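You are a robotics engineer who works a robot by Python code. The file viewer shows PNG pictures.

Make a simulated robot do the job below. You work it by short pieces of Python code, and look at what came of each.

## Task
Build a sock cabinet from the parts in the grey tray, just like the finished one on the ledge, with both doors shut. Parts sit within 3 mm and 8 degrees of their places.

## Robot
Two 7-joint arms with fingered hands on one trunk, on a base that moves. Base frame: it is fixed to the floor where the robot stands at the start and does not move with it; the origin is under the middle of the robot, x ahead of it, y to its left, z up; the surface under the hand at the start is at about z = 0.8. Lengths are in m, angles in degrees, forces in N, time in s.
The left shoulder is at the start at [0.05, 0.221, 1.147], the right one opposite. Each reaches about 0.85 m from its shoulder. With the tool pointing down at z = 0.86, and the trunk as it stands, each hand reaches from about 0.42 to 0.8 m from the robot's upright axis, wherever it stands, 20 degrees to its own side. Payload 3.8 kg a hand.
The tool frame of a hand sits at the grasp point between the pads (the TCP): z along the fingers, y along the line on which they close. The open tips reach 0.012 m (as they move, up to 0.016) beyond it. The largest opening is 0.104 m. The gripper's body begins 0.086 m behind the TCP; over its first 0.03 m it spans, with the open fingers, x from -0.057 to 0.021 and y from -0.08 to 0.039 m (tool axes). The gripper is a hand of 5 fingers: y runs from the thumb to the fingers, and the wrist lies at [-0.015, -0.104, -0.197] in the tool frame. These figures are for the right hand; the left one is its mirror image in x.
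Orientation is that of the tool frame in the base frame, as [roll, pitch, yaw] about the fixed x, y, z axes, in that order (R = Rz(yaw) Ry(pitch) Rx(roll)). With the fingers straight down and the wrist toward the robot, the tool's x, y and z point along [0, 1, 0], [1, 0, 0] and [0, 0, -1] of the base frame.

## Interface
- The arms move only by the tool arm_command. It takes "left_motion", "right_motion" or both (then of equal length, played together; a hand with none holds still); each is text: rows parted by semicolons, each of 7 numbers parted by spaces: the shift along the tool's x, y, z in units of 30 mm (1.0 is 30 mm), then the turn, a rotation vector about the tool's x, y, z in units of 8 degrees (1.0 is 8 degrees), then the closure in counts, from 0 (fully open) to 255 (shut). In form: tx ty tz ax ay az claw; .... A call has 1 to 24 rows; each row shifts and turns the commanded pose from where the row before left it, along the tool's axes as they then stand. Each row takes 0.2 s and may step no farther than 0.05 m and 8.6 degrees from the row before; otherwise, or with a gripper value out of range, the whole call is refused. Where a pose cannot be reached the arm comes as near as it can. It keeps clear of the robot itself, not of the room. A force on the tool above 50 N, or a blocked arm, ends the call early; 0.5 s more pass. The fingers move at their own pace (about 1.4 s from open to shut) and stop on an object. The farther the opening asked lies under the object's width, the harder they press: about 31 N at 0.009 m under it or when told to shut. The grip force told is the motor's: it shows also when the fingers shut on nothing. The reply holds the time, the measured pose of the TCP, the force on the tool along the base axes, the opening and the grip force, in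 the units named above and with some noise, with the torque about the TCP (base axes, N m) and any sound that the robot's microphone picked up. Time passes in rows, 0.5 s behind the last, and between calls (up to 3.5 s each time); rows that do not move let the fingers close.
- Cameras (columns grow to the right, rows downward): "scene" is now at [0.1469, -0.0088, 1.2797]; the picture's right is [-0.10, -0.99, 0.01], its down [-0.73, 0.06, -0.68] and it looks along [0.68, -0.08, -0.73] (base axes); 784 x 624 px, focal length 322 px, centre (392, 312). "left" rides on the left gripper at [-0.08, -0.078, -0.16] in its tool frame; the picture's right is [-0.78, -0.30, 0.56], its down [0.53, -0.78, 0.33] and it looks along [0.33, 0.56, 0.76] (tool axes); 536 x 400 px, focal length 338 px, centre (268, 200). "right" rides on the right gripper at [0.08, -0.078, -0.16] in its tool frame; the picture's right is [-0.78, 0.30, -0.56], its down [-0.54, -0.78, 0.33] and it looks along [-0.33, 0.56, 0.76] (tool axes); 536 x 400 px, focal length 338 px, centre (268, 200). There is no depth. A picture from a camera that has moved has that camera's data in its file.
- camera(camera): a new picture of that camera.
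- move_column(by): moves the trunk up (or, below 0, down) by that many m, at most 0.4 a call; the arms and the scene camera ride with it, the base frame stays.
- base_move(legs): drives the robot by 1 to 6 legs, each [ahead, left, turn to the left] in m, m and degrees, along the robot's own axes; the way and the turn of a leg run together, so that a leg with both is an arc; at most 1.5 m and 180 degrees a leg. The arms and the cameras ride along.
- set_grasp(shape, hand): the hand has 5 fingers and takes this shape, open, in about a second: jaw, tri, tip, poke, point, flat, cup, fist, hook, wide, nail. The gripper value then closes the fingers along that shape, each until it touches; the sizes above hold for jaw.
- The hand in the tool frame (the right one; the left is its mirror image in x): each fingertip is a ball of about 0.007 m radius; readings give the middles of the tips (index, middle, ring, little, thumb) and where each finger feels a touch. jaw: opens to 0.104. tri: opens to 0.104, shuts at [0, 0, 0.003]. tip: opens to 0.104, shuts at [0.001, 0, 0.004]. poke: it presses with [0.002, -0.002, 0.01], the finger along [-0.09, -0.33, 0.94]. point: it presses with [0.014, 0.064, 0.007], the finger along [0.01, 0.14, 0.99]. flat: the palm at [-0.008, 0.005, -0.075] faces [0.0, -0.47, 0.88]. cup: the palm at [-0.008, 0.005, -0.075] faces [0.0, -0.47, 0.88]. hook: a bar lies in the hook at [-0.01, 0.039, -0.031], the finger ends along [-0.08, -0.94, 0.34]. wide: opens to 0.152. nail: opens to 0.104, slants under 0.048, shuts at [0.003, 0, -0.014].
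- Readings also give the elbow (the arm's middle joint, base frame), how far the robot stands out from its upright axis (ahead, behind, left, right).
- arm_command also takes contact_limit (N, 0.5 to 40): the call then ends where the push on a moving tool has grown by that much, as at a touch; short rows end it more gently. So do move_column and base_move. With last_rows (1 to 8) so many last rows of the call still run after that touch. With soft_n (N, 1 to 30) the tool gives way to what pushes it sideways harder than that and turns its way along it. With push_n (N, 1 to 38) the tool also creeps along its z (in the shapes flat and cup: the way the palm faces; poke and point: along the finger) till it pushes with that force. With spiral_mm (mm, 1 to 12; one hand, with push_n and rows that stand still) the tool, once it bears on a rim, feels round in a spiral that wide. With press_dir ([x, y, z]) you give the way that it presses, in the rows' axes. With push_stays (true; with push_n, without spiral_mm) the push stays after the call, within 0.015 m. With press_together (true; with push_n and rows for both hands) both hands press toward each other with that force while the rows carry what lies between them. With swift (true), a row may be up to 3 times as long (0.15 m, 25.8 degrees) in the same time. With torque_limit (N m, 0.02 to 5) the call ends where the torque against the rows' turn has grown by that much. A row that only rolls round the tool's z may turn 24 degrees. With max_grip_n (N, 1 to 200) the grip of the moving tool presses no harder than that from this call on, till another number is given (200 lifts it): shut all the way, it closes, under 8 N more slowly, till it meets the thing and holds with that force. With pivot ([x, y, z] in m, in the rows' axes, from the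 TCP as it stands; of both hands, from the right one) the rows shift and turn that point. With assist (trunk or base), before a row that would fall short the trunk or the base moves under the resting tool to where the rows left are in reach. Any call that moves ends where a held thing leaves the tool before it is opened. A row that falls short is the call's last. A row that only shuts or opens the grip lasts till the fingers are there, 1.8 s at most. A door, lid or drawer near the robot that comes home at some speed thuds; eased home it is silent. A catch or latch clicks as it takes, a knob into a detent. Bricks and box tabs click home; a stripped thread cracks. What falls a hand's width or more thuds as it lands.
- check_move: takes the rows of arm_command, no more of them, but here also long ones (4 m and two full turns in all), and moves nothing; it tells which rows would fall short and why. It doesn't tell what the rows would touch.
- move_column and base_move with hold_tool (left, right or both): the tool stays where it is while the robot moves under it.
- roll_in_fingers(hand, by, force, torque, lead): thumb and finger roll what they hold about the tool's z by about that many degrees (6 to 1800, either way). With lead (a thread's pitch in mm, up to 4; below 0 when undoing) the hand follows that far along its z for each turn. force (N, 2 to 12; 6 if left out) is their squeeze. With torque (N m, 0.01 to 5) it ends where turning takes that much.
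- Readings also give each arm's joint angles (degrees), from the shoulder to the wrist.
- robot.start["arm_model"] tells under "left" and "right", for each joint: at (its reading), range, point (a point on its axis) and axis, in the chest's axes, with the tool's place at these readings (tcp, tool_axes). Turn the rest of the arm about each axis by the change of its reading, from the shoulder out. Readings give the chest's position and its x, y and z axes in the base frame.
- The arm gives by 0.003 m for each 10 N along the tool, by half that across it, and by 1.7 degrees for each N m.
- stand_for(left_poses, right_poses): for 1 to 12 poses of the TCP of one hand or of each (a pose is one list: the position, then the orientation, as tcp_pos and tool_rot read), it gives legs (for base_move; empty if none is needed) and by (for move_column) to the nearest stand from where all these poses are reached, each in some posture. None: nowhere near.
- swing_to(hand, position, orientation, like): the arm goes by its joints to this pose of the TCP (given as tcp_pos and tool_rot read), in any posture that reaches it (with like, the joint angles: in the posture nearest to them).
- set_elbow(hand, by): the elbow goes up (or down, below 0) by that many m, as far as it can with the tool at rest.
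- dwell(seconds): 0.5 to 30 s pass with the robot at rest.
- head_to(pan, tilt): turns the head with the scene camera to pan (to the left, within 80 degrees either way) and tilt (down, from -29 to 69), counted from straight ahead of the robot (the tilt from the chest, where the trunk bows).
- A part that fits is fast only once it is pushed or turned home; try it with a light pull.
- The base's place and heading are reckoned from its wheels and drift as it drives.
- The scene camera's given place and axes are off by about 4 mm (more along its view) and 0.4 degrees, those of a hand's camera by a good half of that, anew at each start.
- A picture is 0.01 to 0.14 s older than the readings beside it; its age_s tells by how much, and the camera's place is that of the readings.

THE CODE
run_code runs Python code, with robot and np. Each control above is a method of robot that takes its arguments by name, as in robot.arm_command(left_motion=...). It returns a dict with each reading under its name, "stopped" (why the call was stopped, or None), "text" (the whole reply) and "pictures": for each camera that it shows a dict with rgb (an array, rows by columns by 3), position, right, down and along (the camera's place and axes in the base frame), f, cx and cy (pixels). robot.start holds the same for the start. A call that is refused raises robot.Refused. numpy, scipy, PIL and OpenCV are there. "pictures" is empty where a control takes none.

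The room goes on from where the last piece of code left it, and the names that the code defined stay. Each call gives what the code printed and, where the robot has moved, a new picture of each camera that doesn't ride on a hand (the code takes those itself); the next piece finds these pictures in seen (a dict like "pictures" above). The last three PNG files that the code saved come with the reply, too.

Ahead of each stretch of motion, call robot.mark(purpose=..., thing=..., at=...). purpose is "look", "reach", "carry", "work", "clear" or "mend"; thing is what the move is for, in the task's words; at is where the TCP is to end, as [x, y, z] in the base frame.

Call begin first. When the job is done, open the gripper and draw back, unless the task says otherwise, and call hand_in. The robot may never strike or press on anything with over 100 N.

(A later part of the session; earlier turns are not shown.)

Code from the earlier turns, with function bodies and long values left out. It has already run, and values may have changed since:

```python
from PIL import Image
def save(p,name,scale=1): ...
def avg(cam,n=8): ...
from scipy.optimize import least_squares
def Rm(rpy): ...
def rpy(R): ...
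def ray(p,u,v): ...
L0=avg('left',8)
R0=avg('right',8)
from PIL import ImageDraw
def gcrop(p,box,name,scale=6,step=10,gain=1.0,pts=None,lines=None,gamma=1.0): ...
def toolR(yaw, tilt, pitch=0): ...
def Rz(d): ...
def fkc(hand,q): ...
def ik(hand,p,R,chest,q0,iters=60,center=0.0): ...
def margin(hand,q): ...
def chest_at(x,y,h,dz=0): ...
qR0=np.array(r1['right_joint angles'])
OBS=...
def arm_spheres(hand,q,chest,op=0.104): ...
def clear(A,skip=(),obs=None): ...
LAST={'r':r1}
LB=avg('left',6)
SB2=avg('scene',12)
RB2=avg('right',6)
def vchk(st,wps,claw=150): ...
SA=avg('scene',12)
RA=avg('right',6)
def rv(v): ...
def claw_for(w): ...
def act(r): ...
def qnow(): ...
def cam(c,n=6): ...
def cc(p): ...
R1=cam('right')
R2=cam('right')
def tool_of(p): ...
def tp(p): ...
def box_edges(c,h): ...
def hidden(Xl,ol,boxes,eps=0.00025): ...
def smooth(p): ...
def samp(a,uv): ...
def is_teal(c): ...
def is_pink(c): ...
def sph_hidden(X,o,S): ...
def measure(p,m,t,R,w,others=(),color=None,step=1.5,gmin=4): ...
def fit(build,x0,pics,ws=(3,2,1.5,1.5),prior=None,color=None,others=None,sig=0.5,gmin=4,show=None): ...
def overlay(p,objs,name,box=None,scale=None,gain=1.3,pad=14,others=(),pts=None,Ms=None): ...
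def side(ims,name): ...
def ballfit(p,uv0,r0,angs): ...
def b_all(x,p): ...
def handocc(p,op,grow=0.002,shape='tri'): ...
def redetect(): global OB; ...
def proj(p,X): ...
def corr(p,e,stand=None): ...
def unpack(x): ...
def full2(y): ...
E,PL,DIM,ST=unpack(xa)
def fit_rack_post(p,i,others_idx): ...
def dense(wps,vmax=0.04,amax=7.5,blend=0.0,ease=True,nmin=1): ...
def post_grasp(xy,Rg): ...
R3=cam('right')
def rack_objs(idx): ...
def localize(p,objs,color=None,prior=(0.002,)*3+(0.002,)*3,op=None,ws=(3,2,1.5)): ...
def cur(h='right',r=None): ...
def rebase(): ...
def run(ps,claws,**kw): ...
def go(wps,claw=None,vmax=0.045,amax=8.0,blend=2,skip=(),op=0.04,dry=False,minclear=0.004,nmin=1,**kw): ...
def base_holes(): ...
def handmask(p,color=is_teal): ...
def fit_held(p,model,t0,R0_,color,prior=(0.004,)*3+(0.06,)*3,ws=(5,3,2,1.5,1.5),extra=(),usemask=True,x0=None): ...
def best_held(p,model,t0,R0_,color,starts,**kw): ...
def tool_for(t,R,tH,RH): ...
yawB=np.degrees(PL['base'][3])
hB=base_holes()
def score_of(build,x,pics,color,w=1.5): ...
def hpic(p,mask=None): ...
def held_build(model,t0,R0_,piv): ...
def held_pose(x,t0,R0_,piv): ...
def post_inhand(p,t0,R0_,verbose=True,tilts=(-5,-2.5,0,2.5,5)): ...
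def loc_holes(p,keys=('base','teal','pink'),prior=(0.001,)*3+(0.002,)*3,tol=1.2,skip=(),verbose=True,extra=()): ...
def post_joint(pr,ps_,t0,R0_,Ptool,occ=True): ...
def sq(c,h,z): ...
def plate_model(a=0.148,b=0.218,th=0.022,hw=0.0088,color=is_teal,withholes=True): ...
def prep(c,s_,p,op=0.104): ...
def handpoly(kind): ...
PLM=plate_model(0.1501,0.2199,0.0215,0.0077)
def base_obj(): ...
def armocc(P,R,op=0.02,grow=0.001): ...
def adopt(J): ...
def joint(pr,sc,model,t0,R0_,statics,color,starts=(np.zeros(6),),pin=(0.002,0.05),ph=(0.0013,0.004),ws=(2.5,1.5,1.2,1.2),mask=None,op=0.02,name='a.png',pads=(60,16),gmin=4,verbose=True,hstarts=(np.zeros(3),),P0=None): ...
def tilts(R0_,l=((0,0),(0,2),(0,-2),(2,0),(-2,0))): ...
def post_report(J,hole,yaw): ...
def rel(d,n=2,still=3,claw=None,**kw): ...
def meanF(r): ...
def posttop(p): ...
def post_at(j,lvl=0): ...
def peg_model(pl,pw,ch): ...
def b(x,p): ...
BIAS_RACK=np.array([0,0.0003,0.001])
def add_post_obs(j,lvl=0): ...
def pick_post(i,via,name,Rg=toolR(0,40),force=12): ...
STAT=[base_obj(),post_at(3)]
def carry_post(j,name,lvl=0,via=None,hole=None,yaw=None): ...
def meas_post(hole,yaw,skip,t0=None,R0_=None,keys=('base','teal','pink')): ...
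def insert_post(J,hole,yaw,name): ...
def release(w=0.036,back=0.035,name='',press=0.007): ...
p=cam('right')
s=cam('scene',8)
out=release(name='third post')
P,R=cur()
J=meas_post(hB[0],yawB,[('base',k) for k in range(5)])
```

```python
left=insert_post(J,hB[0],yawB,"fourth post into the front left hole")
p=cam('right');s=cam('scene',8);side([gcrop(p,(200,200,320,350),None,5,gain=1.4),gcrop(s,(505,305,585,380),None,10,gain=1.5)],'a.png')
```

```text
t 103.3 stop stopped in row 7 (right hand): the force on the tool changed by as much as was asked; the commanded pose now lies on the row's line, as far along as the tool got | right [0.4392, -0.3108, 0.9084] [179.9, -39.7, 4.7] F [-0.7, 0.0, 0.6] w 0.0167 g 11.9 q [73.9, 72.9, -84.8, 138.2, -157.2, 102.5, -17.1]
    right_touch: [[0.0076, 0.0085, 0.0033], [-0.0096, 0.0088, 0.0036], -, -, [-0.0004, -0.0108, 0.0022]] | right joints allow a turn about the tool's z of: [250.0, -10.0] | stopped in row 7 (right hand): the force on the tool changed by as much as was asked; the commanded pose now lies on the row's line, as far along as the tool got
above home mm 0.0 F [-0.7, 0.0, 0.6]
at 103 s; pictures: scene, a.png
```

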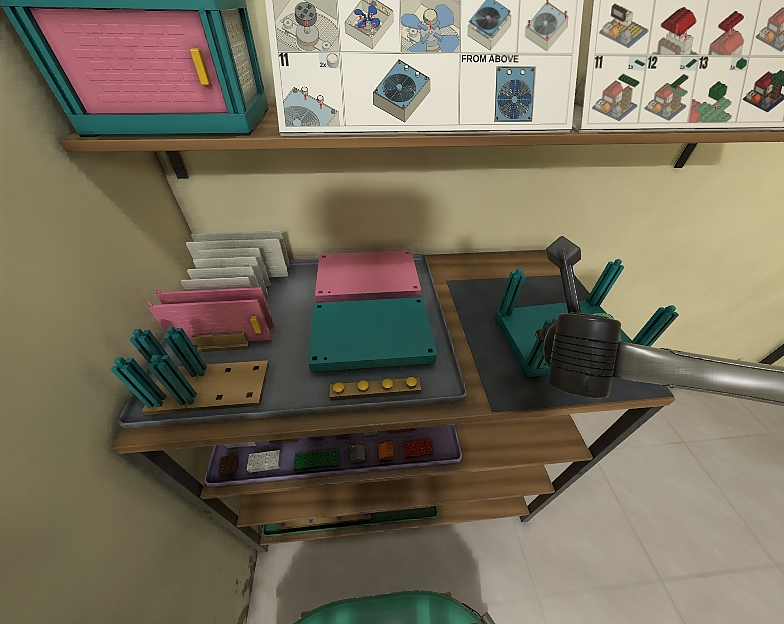

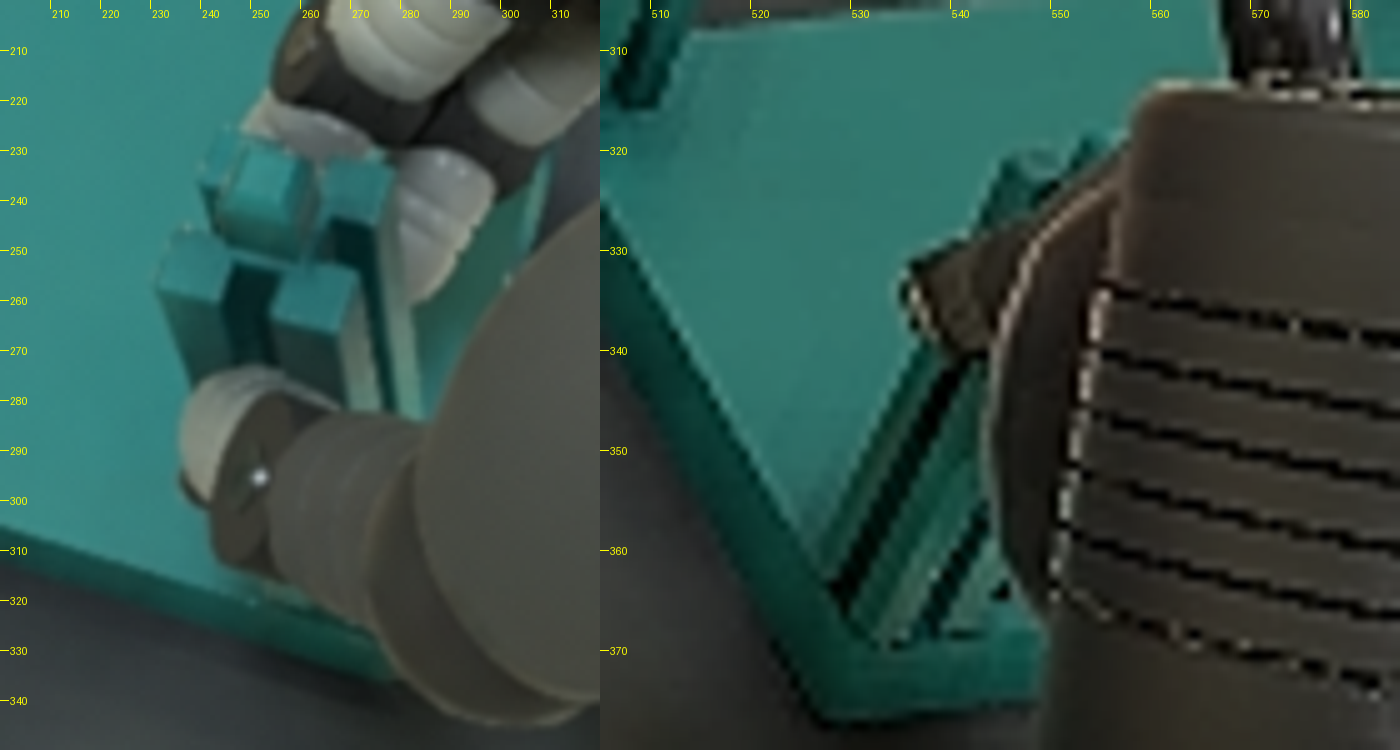

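```python
def is_white(c): return (c.min(-1)>0.86*c.max(-1))&(c.min(-1)>150)
def panel_model(w,h,t,color=None):
    # origin: centre of the top edge; x normal, y along the width, z up
    b=([0,0,-h/2],[t/2,w/2,h/2]);return dict(boxes=[b],edges=box_edges(*b),color=color)
R2c=localize(R2,rack_objs(range(8)),is_teal);R3c=localize(R3,rack_objs(range(8)),is_teal);R1['cam']='right';R1c=loc_holes(R1,prior=(0.002,)*3+(0.002,)*3,tol=2.5);R1c['mask']=handpoly('right');R2c['mask']=R3c['mask']=handpoly('right')
L0c=prep('left',0,L0);L0c['mask']=handpoly('left');SAc=loc_holes(SA);SBc=prep('scene',1,SB2)
def b_rack(x,p):
    ws,wb,wd,h,hd,t,td,zb=x[:8];out=[]
    for i in range(8):
        w,hh,tt=(wd,hd,td) if i<2 else (ws,h,t) if i<6 else (wb,h,t);R=rv([0,x[10+3*i],0])
        out.append((panel_model(w,hh,tt),np.array([x[8+3*i],x[9+3*i],zb])+R@[0,0,hh],R))
    return out
x0=np.r_[0.118,0.188,0.173,0.099,0.098,0.003,0.004,0.8165,np.ravel([[0.5505+0.031*i,0.2395,0] for i in range(8)])]
pics=[R1c,R2c,R3c,L0c,SAc,SBc];oth=rack_objs(range(8))
xr,info=fit(b_rack,x0,pics,ws=(3,2,1.5,1.2),others=oth,prior=[0.005]*5+[0.001,0.001,0.002]+[0.003,0.003,0.02]*8,gmin=6)
print(xr[:8],xr[8:].reshape(8,3),info['n'],info['med'],info['sd'][:8])
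overlay(R2c,b_rack(xr,0),'a.png',others=oth);overlay(R1c,b_rack(xr,0),'b.png',others=oth);overlay(L0c,b_rack(xr,0),'c.png',others=oth)
```

```text
holes 7 shift px [-0.47 -0.04] rms 0.16
holes 14 shift px [ 0.07 -0.08] rms 0.11
[0.1199 0.1895 0.1736 0.1002 0.0995 0.0001 0.0052 0.8142] [[ 0.5503  0.2421 -0.0066]
 [ 0.5814  0.2418  0.0012]
 [ 0.6162  0.2435 -0.012 ]
 [ 0.6486  0.2436 -0.0178]
 [ 0.6803  0.2436 -0.0162]
 [ 0.7118  0.2436 -0.0131]
 [ 0.7413  0.2436  0.0118]
 [ 0.774   0.2431  0.0023]] 9791 0.25 [0.0002 0.0002 0.0003 0.0004 0.0004 0.0001 0.0001 0.0004]
at 103 s; pictures: a.png, b.png, c.png
```

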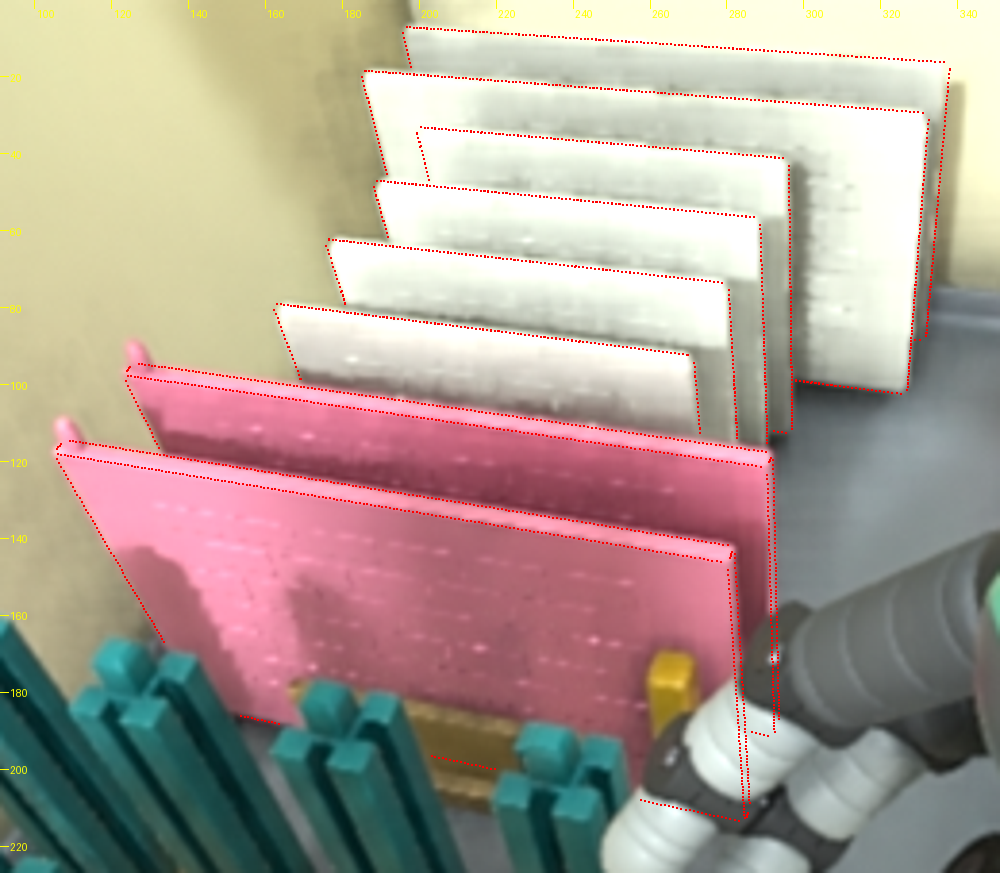

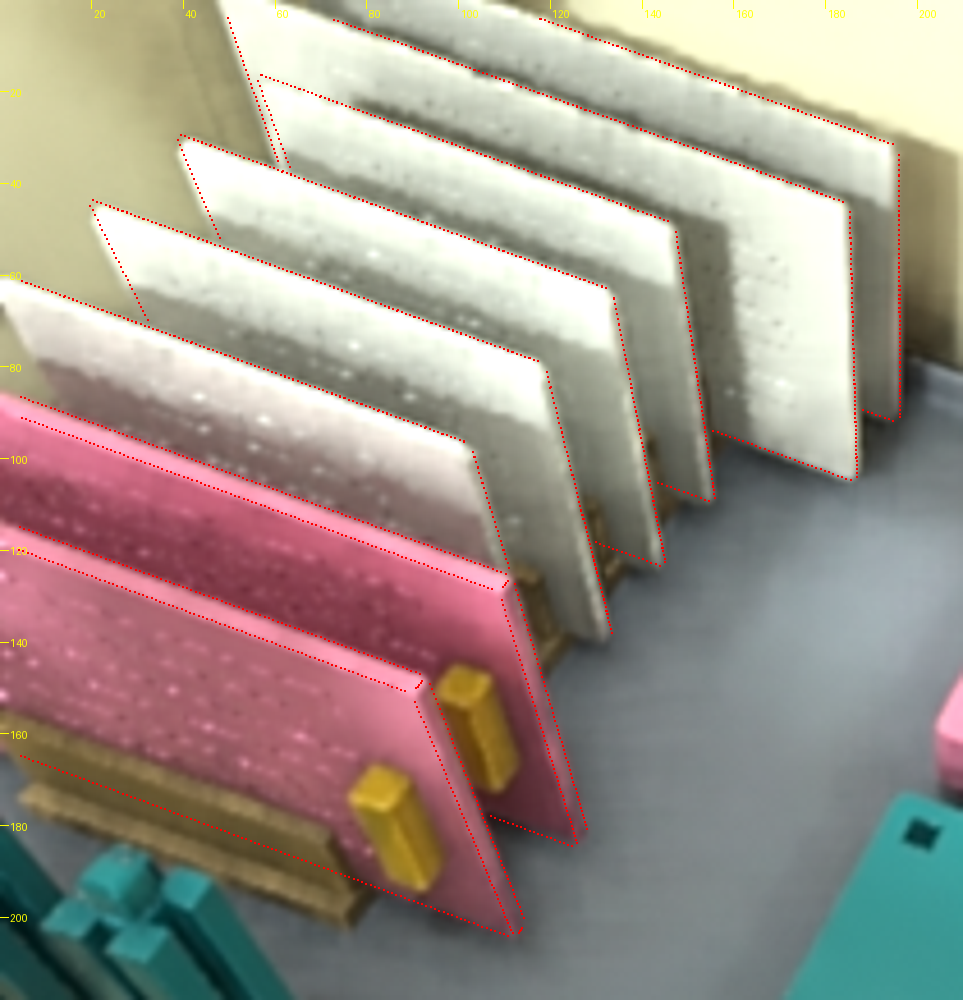

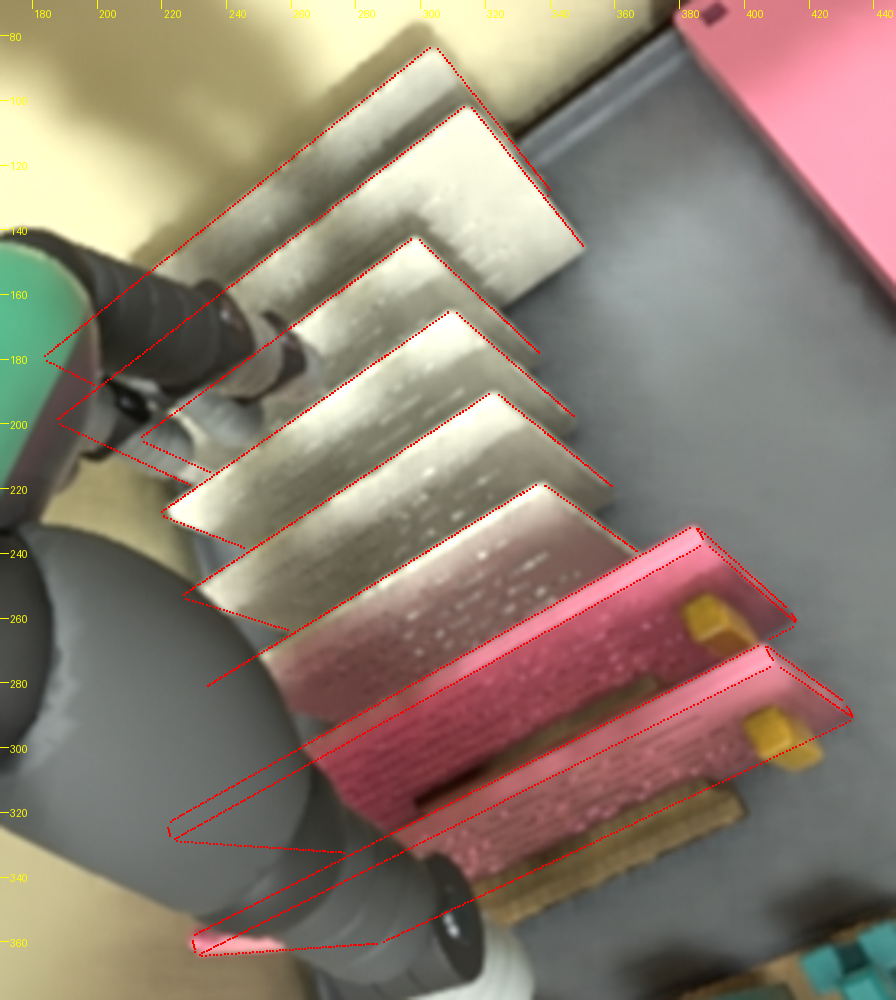

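```python
RX=[0.5497,0.5815,0.6135,0.6453,0.6772,0.7090,0.7409,0.7727];RY=0.243;RZ=0.9144
hB=base_holes()
def mid(a,b): return (hB[a]+hB[b])/2
T_=dict(side3=([RX[4],RY,0.908],toolR(0,0,6)),side3up=([RX[4]-0.02,RY-0.1,0.95],toolR(0,0,12)),side4=([RX[5],RY,0.908],toolR(0,0,12)),back1=([RX[6],RY,0.908],toolR(0,0,18)),back2=([RX[7],RY,0.908],toolR(0,0,25)),door=([RX[0],RY,0.908],toolR(0,0,6)))
for nm,(a,b),yw in (('L',(0,2),-86),('R',(1,3),-86),('B',(2,3),4),('D',(0,1),4)):
    for z in (0.92,1.03,1.15):
        T_['%s%.2f'%(nm,z)]=(np.r_[mid(a,b)[:2],z],toolR(yw,0,0))
def scan(st,keys=None,seed=None):
    out=[]
    for k,(p,R) in T_.items():
        if keys and not any(k.startswith(s) for s in keys): continue
        q,e,pts=ik('right',p,R,chest_at(*st),qR0 if seed is None else seed,center=0.5,iters=40);m=margin('right',q);m[3]=min(m[3],q[3]-15)
        out.append('%s:%s'%(k,'%d(j%d)'%(m.min(),m.argmin()+1) if e<1e-3 else 'X%d'%(e*1000)))
    return ' '.join(out)
for st in [(0.1,0,0,0),(0.11,0,10,0),(0.1,0,20,0),(0.08,-0.02,30,0),(0.1,0,10,-0.05),(0.04,-0.15,0,0),(0.0,-0.25,0,0),(0.0,-0.25,0,0.1)]:
    print(st,scan(st))
```

```text
(0.1, 0, 0, 0) side3:X39 side3up:20(j2) side4:X60 back1:X80 back2:X27 door:2(j2) L0.92:5(j6) L1.03:0(j6) L1.15:0(j6) R0.92:15(j6) R1.03:1(j6) R1.15:X3 B0.92:18(j7) B1.03:11(j7) B1.15:8(j7) D0.92:7(j4) D1.03:4(j7) D1.15:6(j7)
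(0.11, 0, 10, 0) side3:12(j2) side3up:33(j2) side4:11(j2) back1:8(j2) back2:5(j2) door:12(j2) L0.92:0(j6) L1.03:X25 L1.15:X63 R0.92:22(j4) R1.03:19(j2) R1.15:14(j2) B0.92:17(j7) B1.03:8(j7) B1.15:7(j7) D0.92:X4 D1.03:X9 D1.15:3(j7)
(0.1, 0, 20, 0) side3:27(j2) side3up:33(j6) side4:26(j2) back1:24(j2) back2:22(j2) door:24(j2) L0.92:2(j4) L1.03:X105 L1.15:X132 R0.92:16(j2) R1.03:12(j2) R1.15:9(j2) B0.92:9(j7) B1.03:3(j7) B1.15:4(j7) D0.92:X42 D1.03:X20 D1.15:0(j7)
(0.08, -0.02, 30, 0) side3:36(j3) side3up:30(j6) side4:34(j3) back1:30(j5) back2:24(j5) door:29(j6) L0.92:0(j4) L1.03:X154 L1.15:X191 R0.92:7(j2) R1.03:3(j2) R1.15:3(j2) B0.92:4(j2) B1.03:2(j7) B1.15:3(j7) D0.92:X126 D1.03:X33 D1.15:0(j7)
(0.1, 0, 10, -0.05) side3:12(j2) side3up:34(j2) side4:11(j2) back1:9(j2) back2:6(j2) door:14(j2) L0.92:0(j6) L1.03:X23 L1.15:X79 R0.92:22(j2) R1.03:17(j2) R1.15:12(j2) B0.92:11(j7) B1.03:7(j7) B1.15:5(j7) D0.92:X10 D1.03:0(j7) D1.15:4(j7)
(0.04, -0.15, 0, 0) side3:X256 side3up:X68 side4:X227 back1:X251 back2:X258 door:X266 L0.92:14(j6) L1.03:9(j6) L1.15:1(j6) R0.92:10(j6) R1.03:3(j6) R1.15:0(j6) B0.92:29(j4) B1.03:31(j4) B1.15:29(j7) D0.92:2(j4) D1.03:4(j4) D1.15:16(j4)
(0.0, -0.25, 0, 0) side3:X364 side3up:X267 side4:X358 back1:X364 back2:X368 door:X373 L0.92:13(j6) L1.03:8(j6) L1.15:0(j6) R0.92:13(j6) R1.03:8(j6) R1.15:1(j6) B0.92:39(j4) B1.03:40(j4) B1.15:33(j6) D0.92:10(j4) D1.03:12(j4) D1.15:23(j4)
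(0.0, -0.25, 0, 0.1) side3:X353 side3up:X219 side4:X362 back1:X365 back2:X365 door:X381 L0.92:16(j6) L1.03:13(j6) L1.15:7(j6) R0.92:19(j6) R1.03:13(j6) R1.15:7(j6) B0.92:29(j5) B1.03:39(j4) B1.15:41(j6) D0.92:15(j4) D1.03:9(j4) D1.15:13(j4)
at 103 s; pictures: none, as the robot has not moved
```

```python
ODO={'v':np.zeros(3)}
def toW(P,R=None):
    Z=rv([0,0,ODO['v'][2]]);P=Z@np.array(P,float)+[ODO['v'][0],ODO['v'][1],0]
    return P if R is None else (P,Z@R)
def picW(p):
    Z=rv([0,0,ODO['v'][2]]);q=dict(p);q.update(position=toW(p['position']),right=Z@p['right'],down=Z@p['down'],along=Z@p['along']);return q
def cam(c,n=6):
    p=picW(avg(c,n));rd={k:v for k,v in LAST['r'].items() if k not in('pictures','text')}
    P,R=toW(rd['right_tcp_pos'],Rm(rd['right_tool_rot']));rd['right_tcp_pos']=P;rd['right_tool_rot']=rpy(R);p['read']=rd;p['cam']=c;return p
def _cur0(h='right',r=None):
    if h=='right' and r is None: return tp(picW(robot.camera(camera='right')['pictures']['right']))
    r=r or LAST['r'];return toW(r[h+'_tcp_pos'],Rm(r[h+'_tool_rot']))
def chest_of(r): return toW(r['chest position'],np.array(r['chest axes']).T)
def standW():
    x,y,h=LAST['r']['robot x, y, heading'];P=toW([x,y,0]);return np.array([P[0],P[1],h+np.degrees(ODO['v'][2])])
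def swept(st,extra=None,skip=(),op=0.03):
    s0=standW();A=arm_spheres('right',qnow(),chest_of(LAST['r']),op);A=np.r_[A,arm_spheres('left',np.array(LAST['r']['left_joint angles']),chest_of(LAST['r']))]
    if extra is not None: A=np.r_[A,extra]
    best={}
    for t in np.linspace(0,1,15):
        s=s0+(np.array(st)-s0)*t;B=A.copy();B[:,:3]=(A[:,:3]-[s0[0],s0[1],0])@Rz(s[2]-s0[2]).T+[s[0],s[1],0]
        for k,v in clear(B,skip).items(): best[k]=min(best.get(k,9),v)
    return {k:round(v,3) for k,v in best.items() if v<0.06}
def drive(st,extra=None,minclear=0.012,**kw):
    sw=swept(st,extra);print('swept',sw);assert min(list(sw.values())+[1])>minclear
    s0=standW();d=Rz(s0[2]).T@np.array([st[0]-s0[0],st[1]-s0[1],0]);th=np.radians(st[2]-s0[2])
    if ARC and abs(th)>1e-3:
        V=np.array([[np.sin(th),np.cos(th)-1],[1-np.cos(th),np.sin(th)]])/th;d[:2]=np.linalg.solve(V,d[:2])
    r=robot.base_move(legs=[[float(d[0]),float(d[1]),float(np.degrees(th))]],**kw);act(r);print('stand',standW(),r['stands out']);rebase();return r
ARC=True
out=release(name='fourth post');STAT.append(post_at(0))
P,R=cur()
robot.mark(purpose="reach",thing="first side panel in the grey tray",at=[RX[4],RY,0.91])
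go(out+[(P+[-0.012,0.04,0.065],R),([0.44,-0.14,0.99],toolR(-45,15)),([0.45,-0.02,0.985],toolR(-20,0,6))],claw=claw_for(0.036),op=0.036)
add_post_obs(0)
STA=(0.08,-0.012,20)
print(swept(STA))
S17=loc_holes(cam('scene',12),skip=[('base',k) for k in range(4)]);overlay(S17,STAT,'a.png',gain=1.3)
```

```text
t 104.5 stop None | right [0.4388, -0.3107, 0.908] [179.8, -39.7, 4.8] F [-0.7, 0.2, 2.0] w 0.0176 g 12.6 q [73.8, 72.8, -84.7, 138.3, -157.2, 102.6, -17.1]
    right_touch: [[0.0073, 0.0082, 0.0046], [-0.0083, 0.0086, 0.004], -, -, [-0.0008, -0.0111, 0.0017]] | right joints allow a turn about the tool's z of: [250.0, -10.0]
t 106.2 stop None | right [0.4399, -0.3112, 0.907] [179.8, -39.7, 4.8] F [0.3, -0.3, -0.6] w 0.0368 g 0.0 q [73.7, 72.8, -84.7, 138.2, -157.2, 102.6, -17.1]
    right joints allow a turn about the tool's z of: [250.0, -10.0]
t 109.6 stop None | right [0.4497, -0.02, 0.9856] [173.9, -0.2, 69.9] F [1.0, -0.3, -0.8] w 0.037 g 0.0 q [107.7, 23.2, -93.6, 115.4, -122.6, 102.0, -71.0]
    right joints allow a turn about the tool's z of: [280.0, -80.0]
{'wallL': 0.047, 'posts': 0.049, 'rack': 0.052}
holes 8 shift px [ 0.09 -0.15] rms 0.09
at 110 s; pictures: scene, a.png
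```

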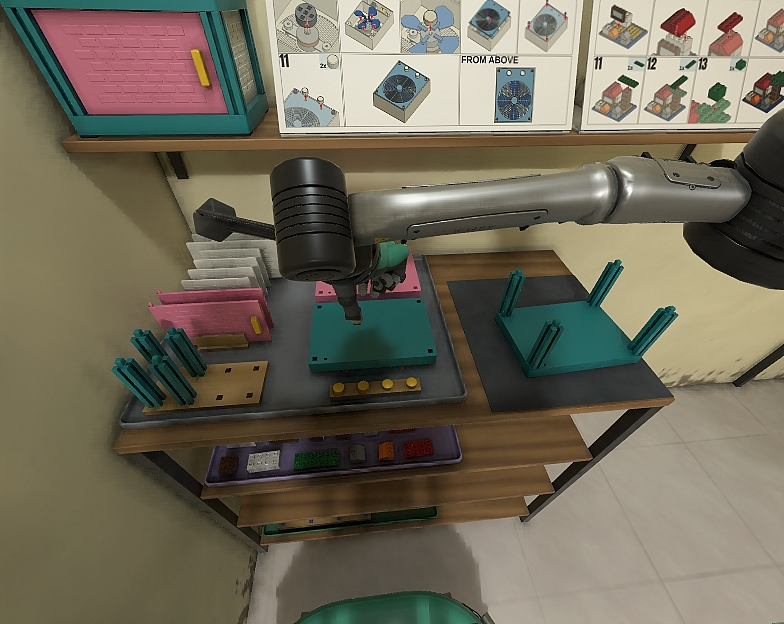

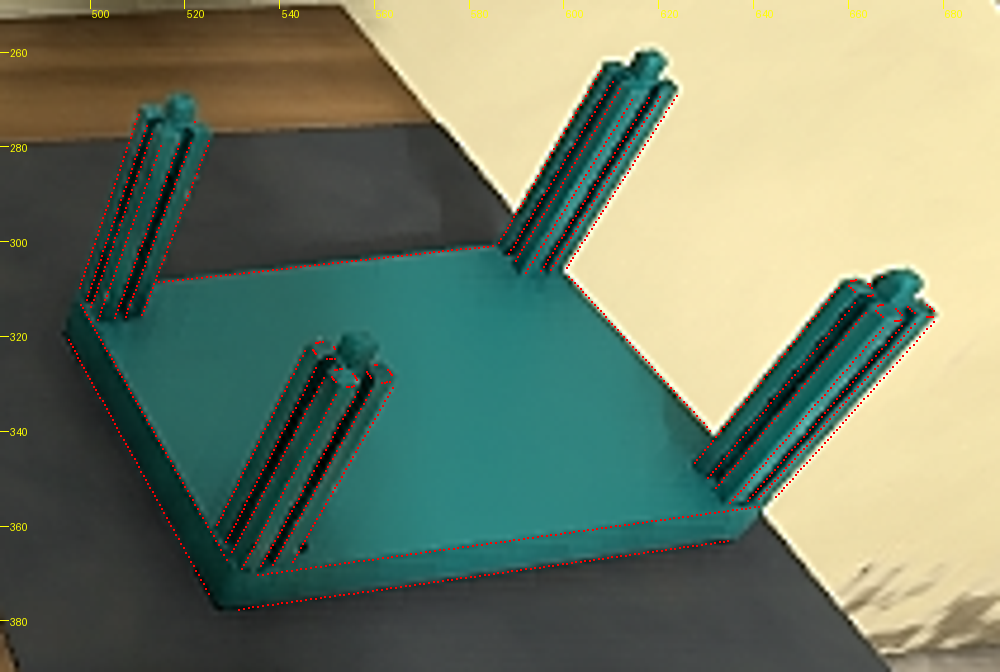

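```python
def virt(st,p,R):
    s=standW();Rr=Rz(s[2]-st[2]);return np.array([s[0],s[1],0])+Rr@(np.array(p)-[st[0],st[1],st[3] if len(st)>3 else 0]),Rr@R
for i,pt in((4,6),(5,12),(6,18),(7,25),(0,6)):
    print(i,vchk(STA,[([0.6,0.2,0.96],toolR(0,0,pt)),([RX[i],RY,0.93],toolR(0,0,pt)),([RX[i],RY,0.908],toolR(0,0,pt))])[:200])
drive(STA)
S18=cam('scene',12);R20=cam('right');save(R20,'a.png',2)
```

```text
4 every row is in reach
5 every row is in reach
6 every row is in reach
7 every row is in reach
0 every row is in reach
swept {'wallL': 0.047, 'posts': 0.049, 'rack': 0.052}
t 111.4 stop None | right [0.5235, 0.1424, 0.9849] [173.9, -0.3, 90.0] F [-0.3, -0.4, -0.2] w 0.037 g 0.2 q [107.7, 23.3, -93.5, 115.6, -122.7, 102.0, -70.8]
stand [ 0.0795 -0.0134 20.2   ] [0.525, 0.388, 0.314, 0.361]
at 111 s; pictures: scene, a.png
```

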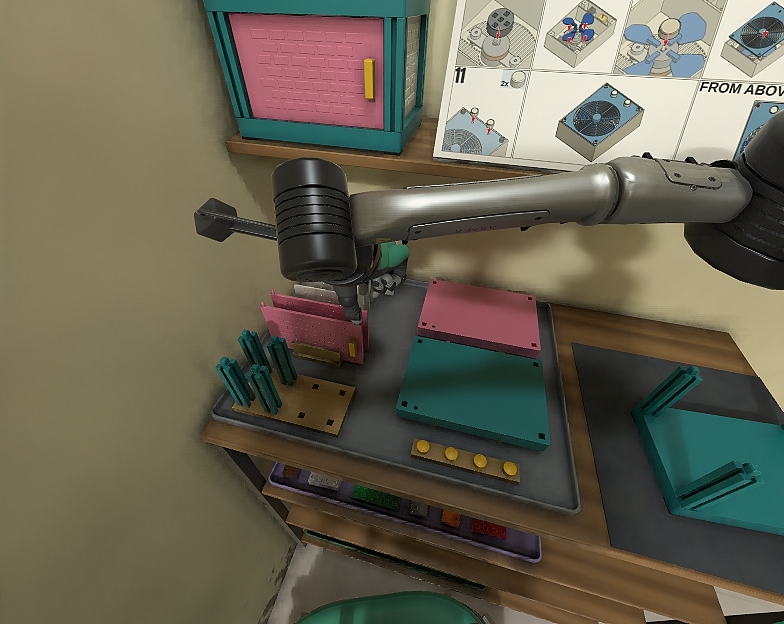

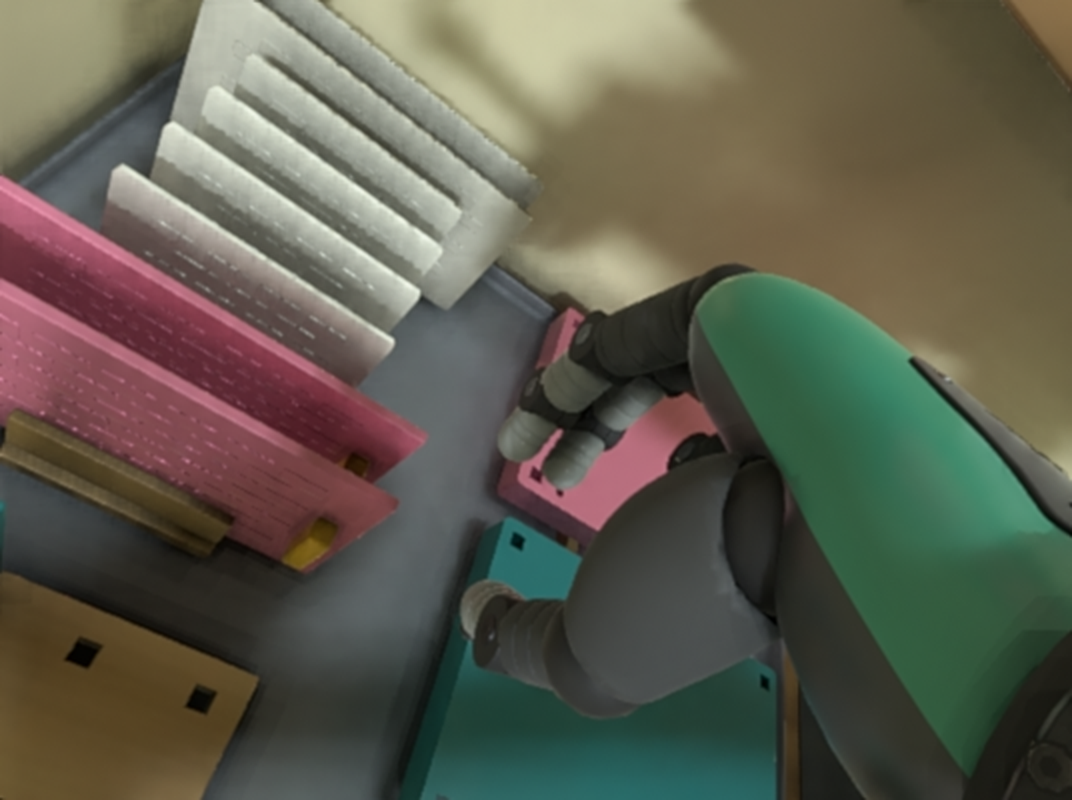

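```python
AVAIL={'teal':True,'pink':True}
def landmarks():
    o=[]
    if AVAIL['teal']: o.append((PLM,np.array(PL['teal'][:3]),rv([0,0,PL['teal'][3]])))
    if AVAIL['pink']: o.append((dict(PLM,color=is_pink),np.array(PL['pink'][:3]),rv([0,0,PL['pink'][3]])))
    return o
def reg(objs=None,ws=(4,2.5,1.5,1.2),name=None,n=12):
    """update ODO from the scene camera"""
    p=cam('scene',n);q=cc(p);q['_sm']=smooth(p);P,R=_cur0();q['occ']=armocc(P,R,0.04,0.004)
    objs=objs if objs is not None else landmarks()+STAT;s0=standW();c=np.array([s0[0],s0[1],0])
    def b(x,_):
        Z=rv([0,0,x[2]]);return [(m,c+Z@(t-c)+[x[0],x[1],0],Z@R_) for m,t,R_ in objs]
    x,info=fit(b,np.zeros(3),[q],ws=ws,prior=[0.006,0.006,0.01])
    if name: overlay(q,b(x,0),name)
    Zi=rv([0,0,-x[2]]);t=c-Zi@(c+[x[0],x[1],0]);v=ODO['v'];nt=Zi@[v[0],v[1],0]+t
    ODO['v']=np.array([nt[0],nt[1],v[2]-x[2]]);print('reg shift mm',(-x[:2]*1000).round(1),'deg',round(-np.degrees(x[2]),2),'n',info['n'],'med',info['med'],'ODO',ODO['v']);rebase()
reg(name='a.png')
S18=cam('scene',12);R20=cam('right');S18c=loc_holes(S18,keys=('teal','pink'))
def b_l(x,p): 
    b=([x[0]+0.09,-0.2,x[1]+x[2]/2],[0.09,0.55,x[2]/2]);return [(dict(boxes=[b],edges=[(np.array([x[0],-0.7,z]),np.array([x[0],0.34,z])) for z in (x[1],)]),np.zeros(3),np.eye(3))]
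pics=[SAc,S18c,dict(prep('right',2,RA),mask=handpoly('right')),dict(prep('right',1,RB2),mask=handpoly('right')),dict(prep('left',1,LB),mask=handpoly('left')),L0c,dict(cc(R20),mask=handpoly('right'))]
x,info=fit(b_l,[0.632,1.122,0.018],pics,ws=(6,4,2,1.5),prior=[0.01,0.01,0.001]);print(x,info['n'],info['med'])
gcrop(R20,(0,0,290,300),'b.png',4,step=20)
```

```text
reg shift mm [0.5 0.2] deg -0.25 n 1653 med 0.14 ODO [ 0.0006  0.0006 -0.0043]
holes 10 shift px [ 0.21 -0.  ] rms 0.1
[0.6228 1.127  0.018 ] 728 0.3
at 111 s; pictures: a.png, b.png
```

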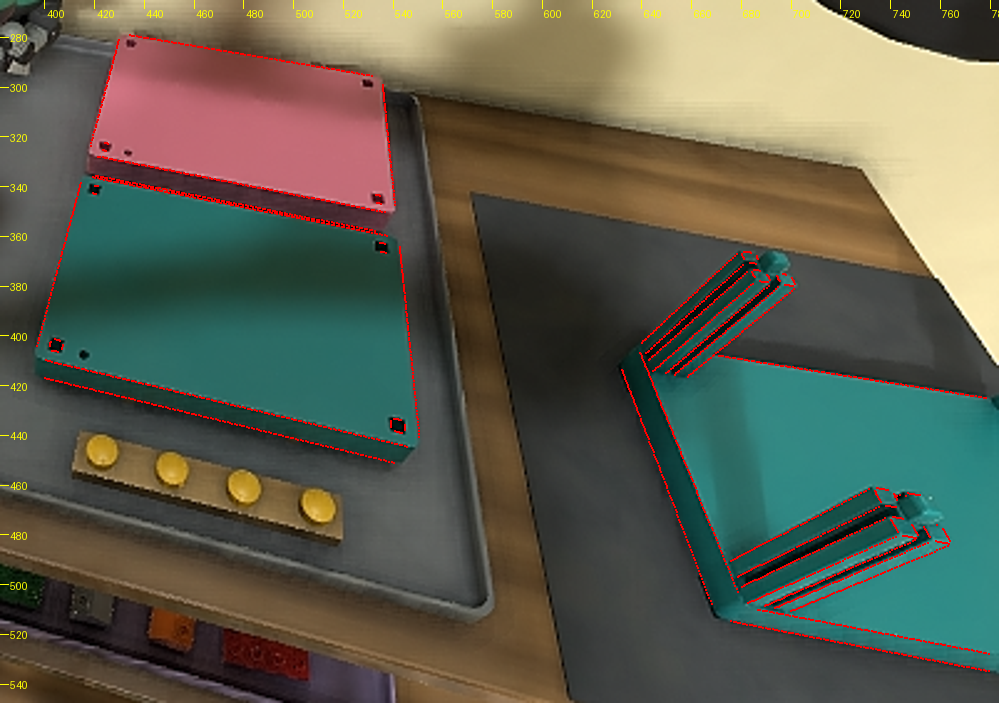

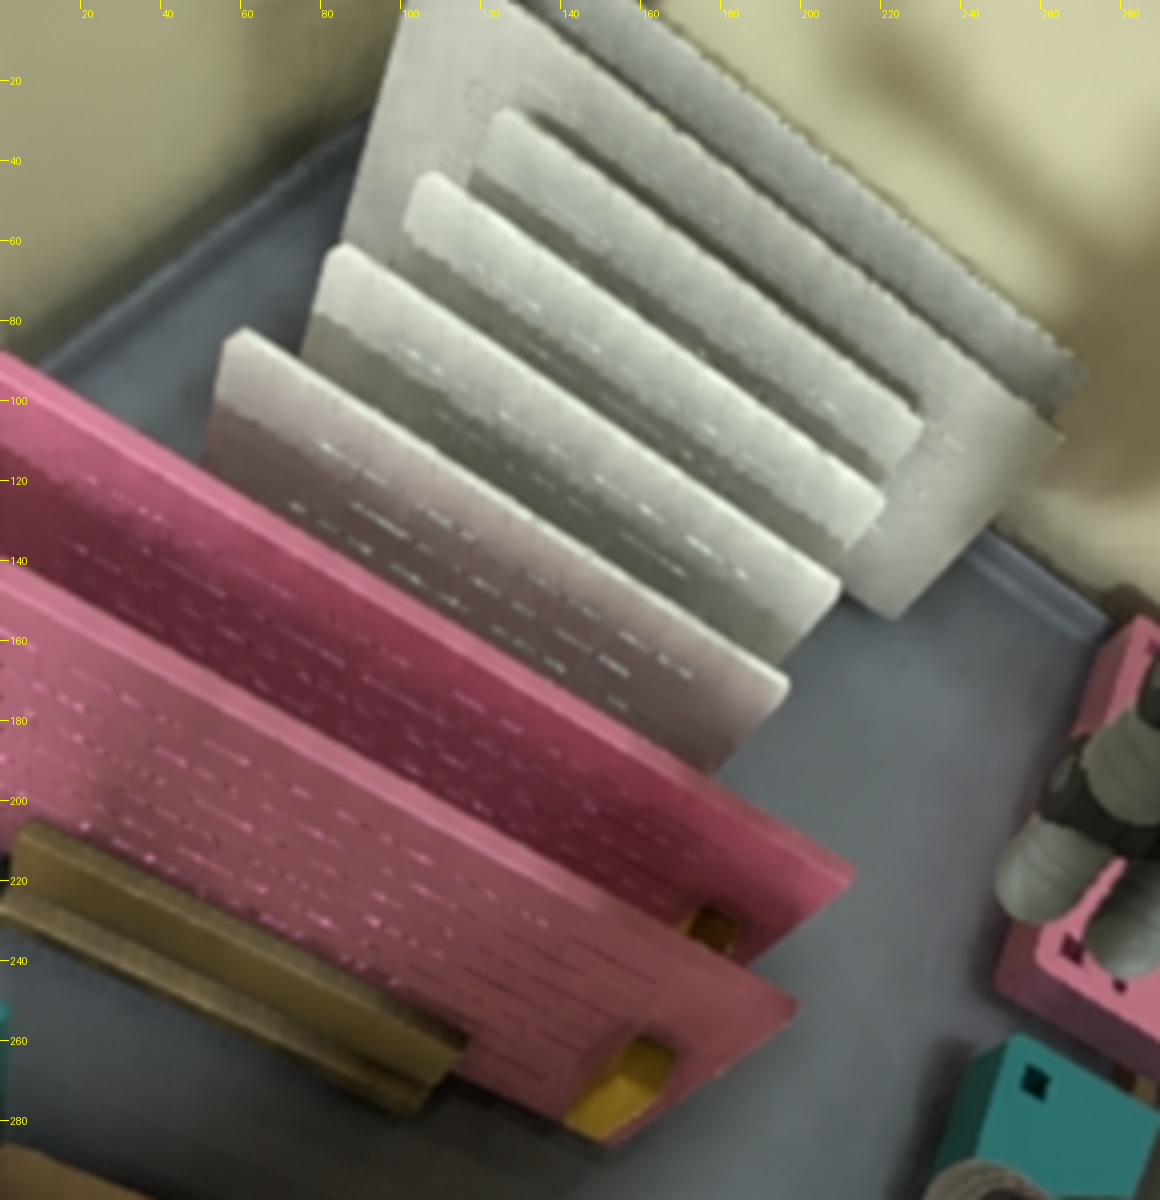

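```python
def b_l(x,p): 
    return [(dict(boxes=[],edges=[(np.array([x[0]+x[2]*0.7,-0.7,x[1]]),np.array([x[0]-x[2]*0.34,0.34,x[1]]))]),np.zeros(3),np.eye(3))]
def linepts(p,a,b,n=40,w=8):
    out=[];A=smooth(p);a=np.array(a,float);b=np.array(b,float);d=(b-a)/np.linalg.norm(b-a);nr=np.array([-d[1],d[0]]);s=np.arange(-w,w+.01,0.25)
    for t in np.linspace(0,1,n):
        c=a+(b-a)*t;pr=samp(A,c+s[:,None]*nr);g=np.linalg.norm(pr[4:]-pr[:-4],axis=1);out.append(c+s[2:-2][g.argmax()]*nr)
    return np.array(out)
LO=[(SAc,linepts(SAc,(220,154),(480,150),w=3)),(S18c,linepts(S18c,(440,170),(520,179),w=3)),(prep('right',0,R0),linepts(R0,(255,8),(340,86),w=4)),(prep('right',2,RA),linepts(RA,(282,8),(380,102),w=5)),(prep('left',1,LB),linepts(LB,(8,205),(190,12),w=5)),(L0c,linepts(L0,(8,156),(140,10),w=5)),(cc(R20),linepts(R20,(506,8),(530,36),w=5))]
def rl(x,ret=False):
    out=[]
    for p,q in LO:
        e=b_l(x,0)[0][0]['edges'][0];o=np.array(p['position']);n=np.cross(e[0]-o,e[1]-o);n/=np.linalg.norm(n)
        out.append(np.array([ray(p,*uv)[1]@n for uv in q])*p['f'])
    return [(round(np.median(o),1),round(np.std(o),1)) for o in out] if ret else np.concatenate(out)
s=least_squares(rl,[0.63,1.123,0],loss='soft_l1',f_scale=0.5,x_scale=0.001);print(s.x,rl(s.x,True))
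ims=[]
for p,q in LO[1:]:
    im=Image.fromarray(np.asarray(p['rgb']).astype(np.uint8)).resize((536,400) if p['rgb'].shape[1]==536 else (784,624));d=ImageDraw.Draw(im)
    for u,v in q:d.point([u,v],fill=(255,0,0))
    ims.append(im.crop((300,0,784,400)) if im.width>600 else im)
side(ims[:3],'a.png');side(ims[3:],'b.png')
```

```text
[ 0.6214  1.127  -0.0012] [(np.float64(0.3), np.float64(0.3)), (np.float64(5.0), np.float64(1.5)), (np.float64(0.0), np.float64(0.1)), (np.float64(-0.1), np.float64(0.2)), (np.float64(-0.9), np.float64(0.9)), (np.float64(-0.7), np.float64(0.9)), (np.float64(0.0), np.float64(0.1))]
at 111 s; pictures: a.png, b.png
```

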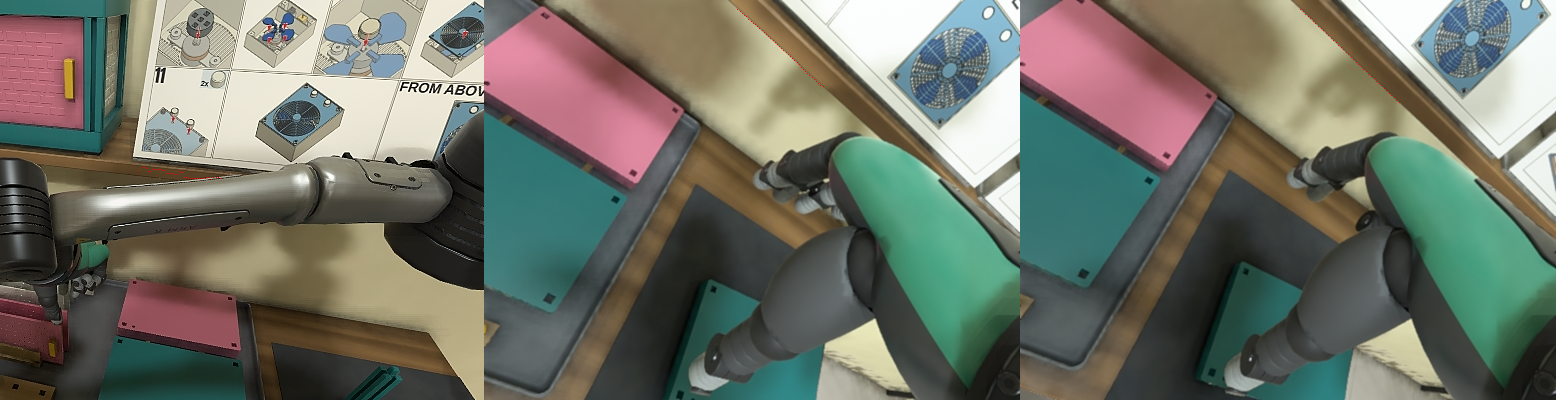

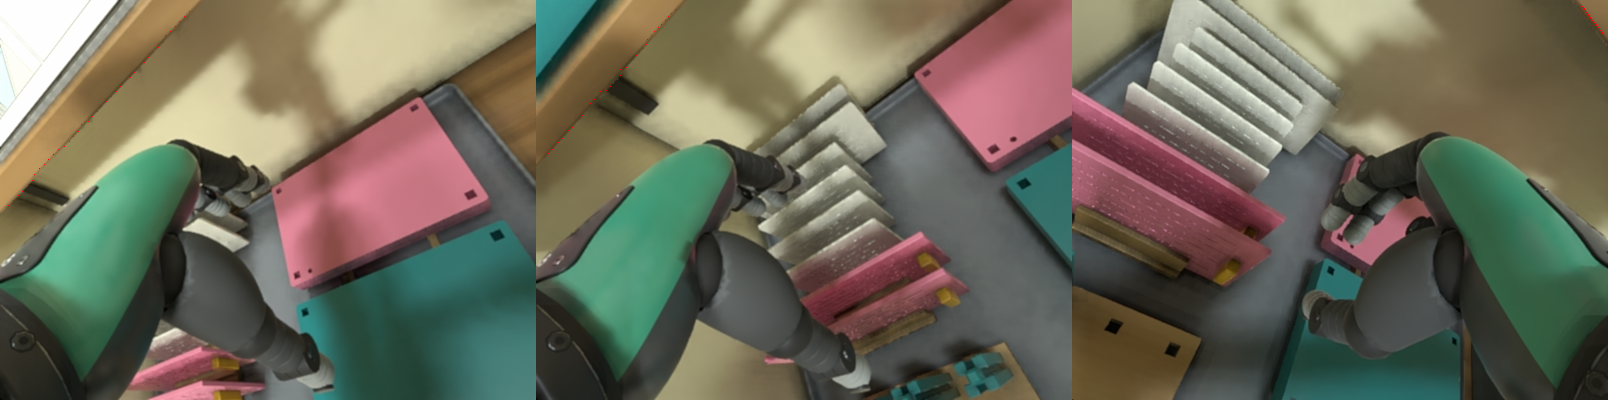

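```python
OBS['ledge']=([0.6205,-1.2,1.126],[0.82,0.36,1.146]);OBS['poster']=([0.634,-1.2,1.14],[0.82,0.36,1.46])
def hand_spheres(hand,op=0.104):
    h=op/2+0.007;S=[];f=min(1,op/0.104)
    for k,(x,z) in enumerate(((0.009,0.004),(-0.009,0.004),(-0.028,0),(-0.043,-0.015))):
        tip=np.array([x,h,z]);pip=np.array([x*1.1,0.032+0.034*f,-0.025-0.008*f+min(z,0)*0.5]);mcp=np.array([x*1.1,0.030,-0.075])
        if k>=2 and hand=='right' and SHAPE['s']=='tri':
            tip=np.array([x+0.004,-0.006,-0.058]);pip=np.array([x,0.018,-0.033-0.008*(k-2)])
        for t in (0,0.5,1): S.append([*(tip+(pip-tip)*t),0.0075+0.0015*t])
        for t in (0.5,1): S.append([*(pip+(mcp-pip)*t),0.010+0.002*t])
    tip=np.array([0,-h,0.003]);b=np.array([0,-0.048,-0.085])
    for t in (0,0.25,0.5,0.75,1): S.append([*(tip+(b-tip)*t),0.008+0.010*t])
    for x in (-0.034,-0.002):
        for y,z in ((0.004,-0.1),(-0.025,-0.118),(-0.05,-0.135)): S.append([x,y,z,0.022])
    S+=[[-0.015,-0.071,-0.153,0.033],[0.084,-0.085,-0.17,0.023],[0.04,-0.085,-0.17,0.012]]
    S=np.array(S)
    if hand=='left': S[:,0]*=-1
    return S
SHAPE={'s':'tri'}
def arm_spheres(hand,q,chest,op=0.104):
    P,Q,pts,axs=fkc(hand,q);S=hand_spheres(hand,op)
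    L=[[*(pts[5]+axs[5]*t),0.031] for t in (-0.026,0,0.026)]
    L+=[[*(pts[3]+(pts[5]-pts[3])*t),0.045-0.018*t] for t in np.linspace(0.15,0.85,6)]+[[*pts[3],0.06]]
    L+=[[*(pts[1]+(pts[3]-pts[1])*t),0.055] for t in np.linspace(0,0.8,4)]
    A=np.r_[np.c_[P+S[:,:3]@Q.T,S[:,3]],np.array(L)];A[:,:3]=chest[0]+A[:,:3]@chest[1].T
    return A
def draw_spheres(p,A,name,box,scale):
    im=gcrop(p,box,None,scale,step=0,gain=1.5);d=ImageDraw.Draw(im)
    for c in A:
        z=(c[:3]-p['position'])@p['along']
        if z<0.08: continue
        u,v=(proj(p,c[:3])[0]-box[:2])*scale;r=c[3]*p['f']/z*scale;d.ellipse([u-r,v-r,u+r,v+r],outline=(255,255,0))
    if name: im.save(name)
    return im
A=arm_spheres('right',qnow(),chest_of(LAST['r']),0.036)
side([draw_spheres(S18c,A,None,(170,120,520,340),3),draw_spheres(cc(R20),A[:31],None,(220,110,536,400),2.3)],'a.png')
for i,pt in((4,6),(4,9),(5,14),(5,17),(6,20),(6,24),(7,26),(7,30)):
    o=[]
    for dz in (0,0.02,0.035):
        q,e,pts=ik('right',[RX[i],RY,0.910+dz],toolR(0,0,pt),chest_of(LAST['r']),qnow());c=clear(arm_spheres('right',q,chest_of(LAST['r']),0.01));o.append((round(c['ledge'],3),round(c['wallB'],3),round(c['wallL'],3)))
    print(i,pt,q.round(0),o)
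```

```text
4 6 [ 102.    4.  -97.   65. -127.   81.  -93.] [(0.02, 0.096, 0.008), (0.018, 0.096, 0.008), (0.014, 0.096, 0.008)]
4 9 [ 102.    4.  -98.   68. -130.   81.  -90.] [(0.031, 0.098, 0.008), (0.028, 0.098, 0.008), (0.022, 0.098, 0.008)]
5 14 [ 101.    3. -100.   63. -134.   77.  -90.] [(0.022, 0.069, 0.008), (0.014, 0.069, 0.008), (0.013, 0.069, 0.008)]
5 17 [ 101.    3. -102.   65. -137.   78.  -87.] [(0.034, 0.071, 0.008), (0.025, 0.071, 0.008), (0.023, 0.071, 0.008)]
6 20 [ 100.    1. -103.   58. -140.   73.  -89.] [(0.023, 0.041, 0.008), (0.009, 0.041, 0.008), (0.002, 0.041, 0.008)]
6 24 [ 100.    1. -105.   61. -144.   74.  -85.] [(0.039, 0.043, 0.008), (0.025, 0.043, 0.008), (0.016, 0.043, 0.008)]
7 26 [  99.   -1. -105.   52. -145.   69.  -87.] [(0.033, 0.013, 0.008), (0.013, 0.013, 0.008), (0.0, 0.013, 0.008)]
7 30 [  99.   -1. -107.   54. -149.   70.  -83.] [(0.048, 0.016, 0.008), (0.029, 0.016, 0.008), (0.016, 0.016, 0.008)]
at 111 s; pictures: a.png
```

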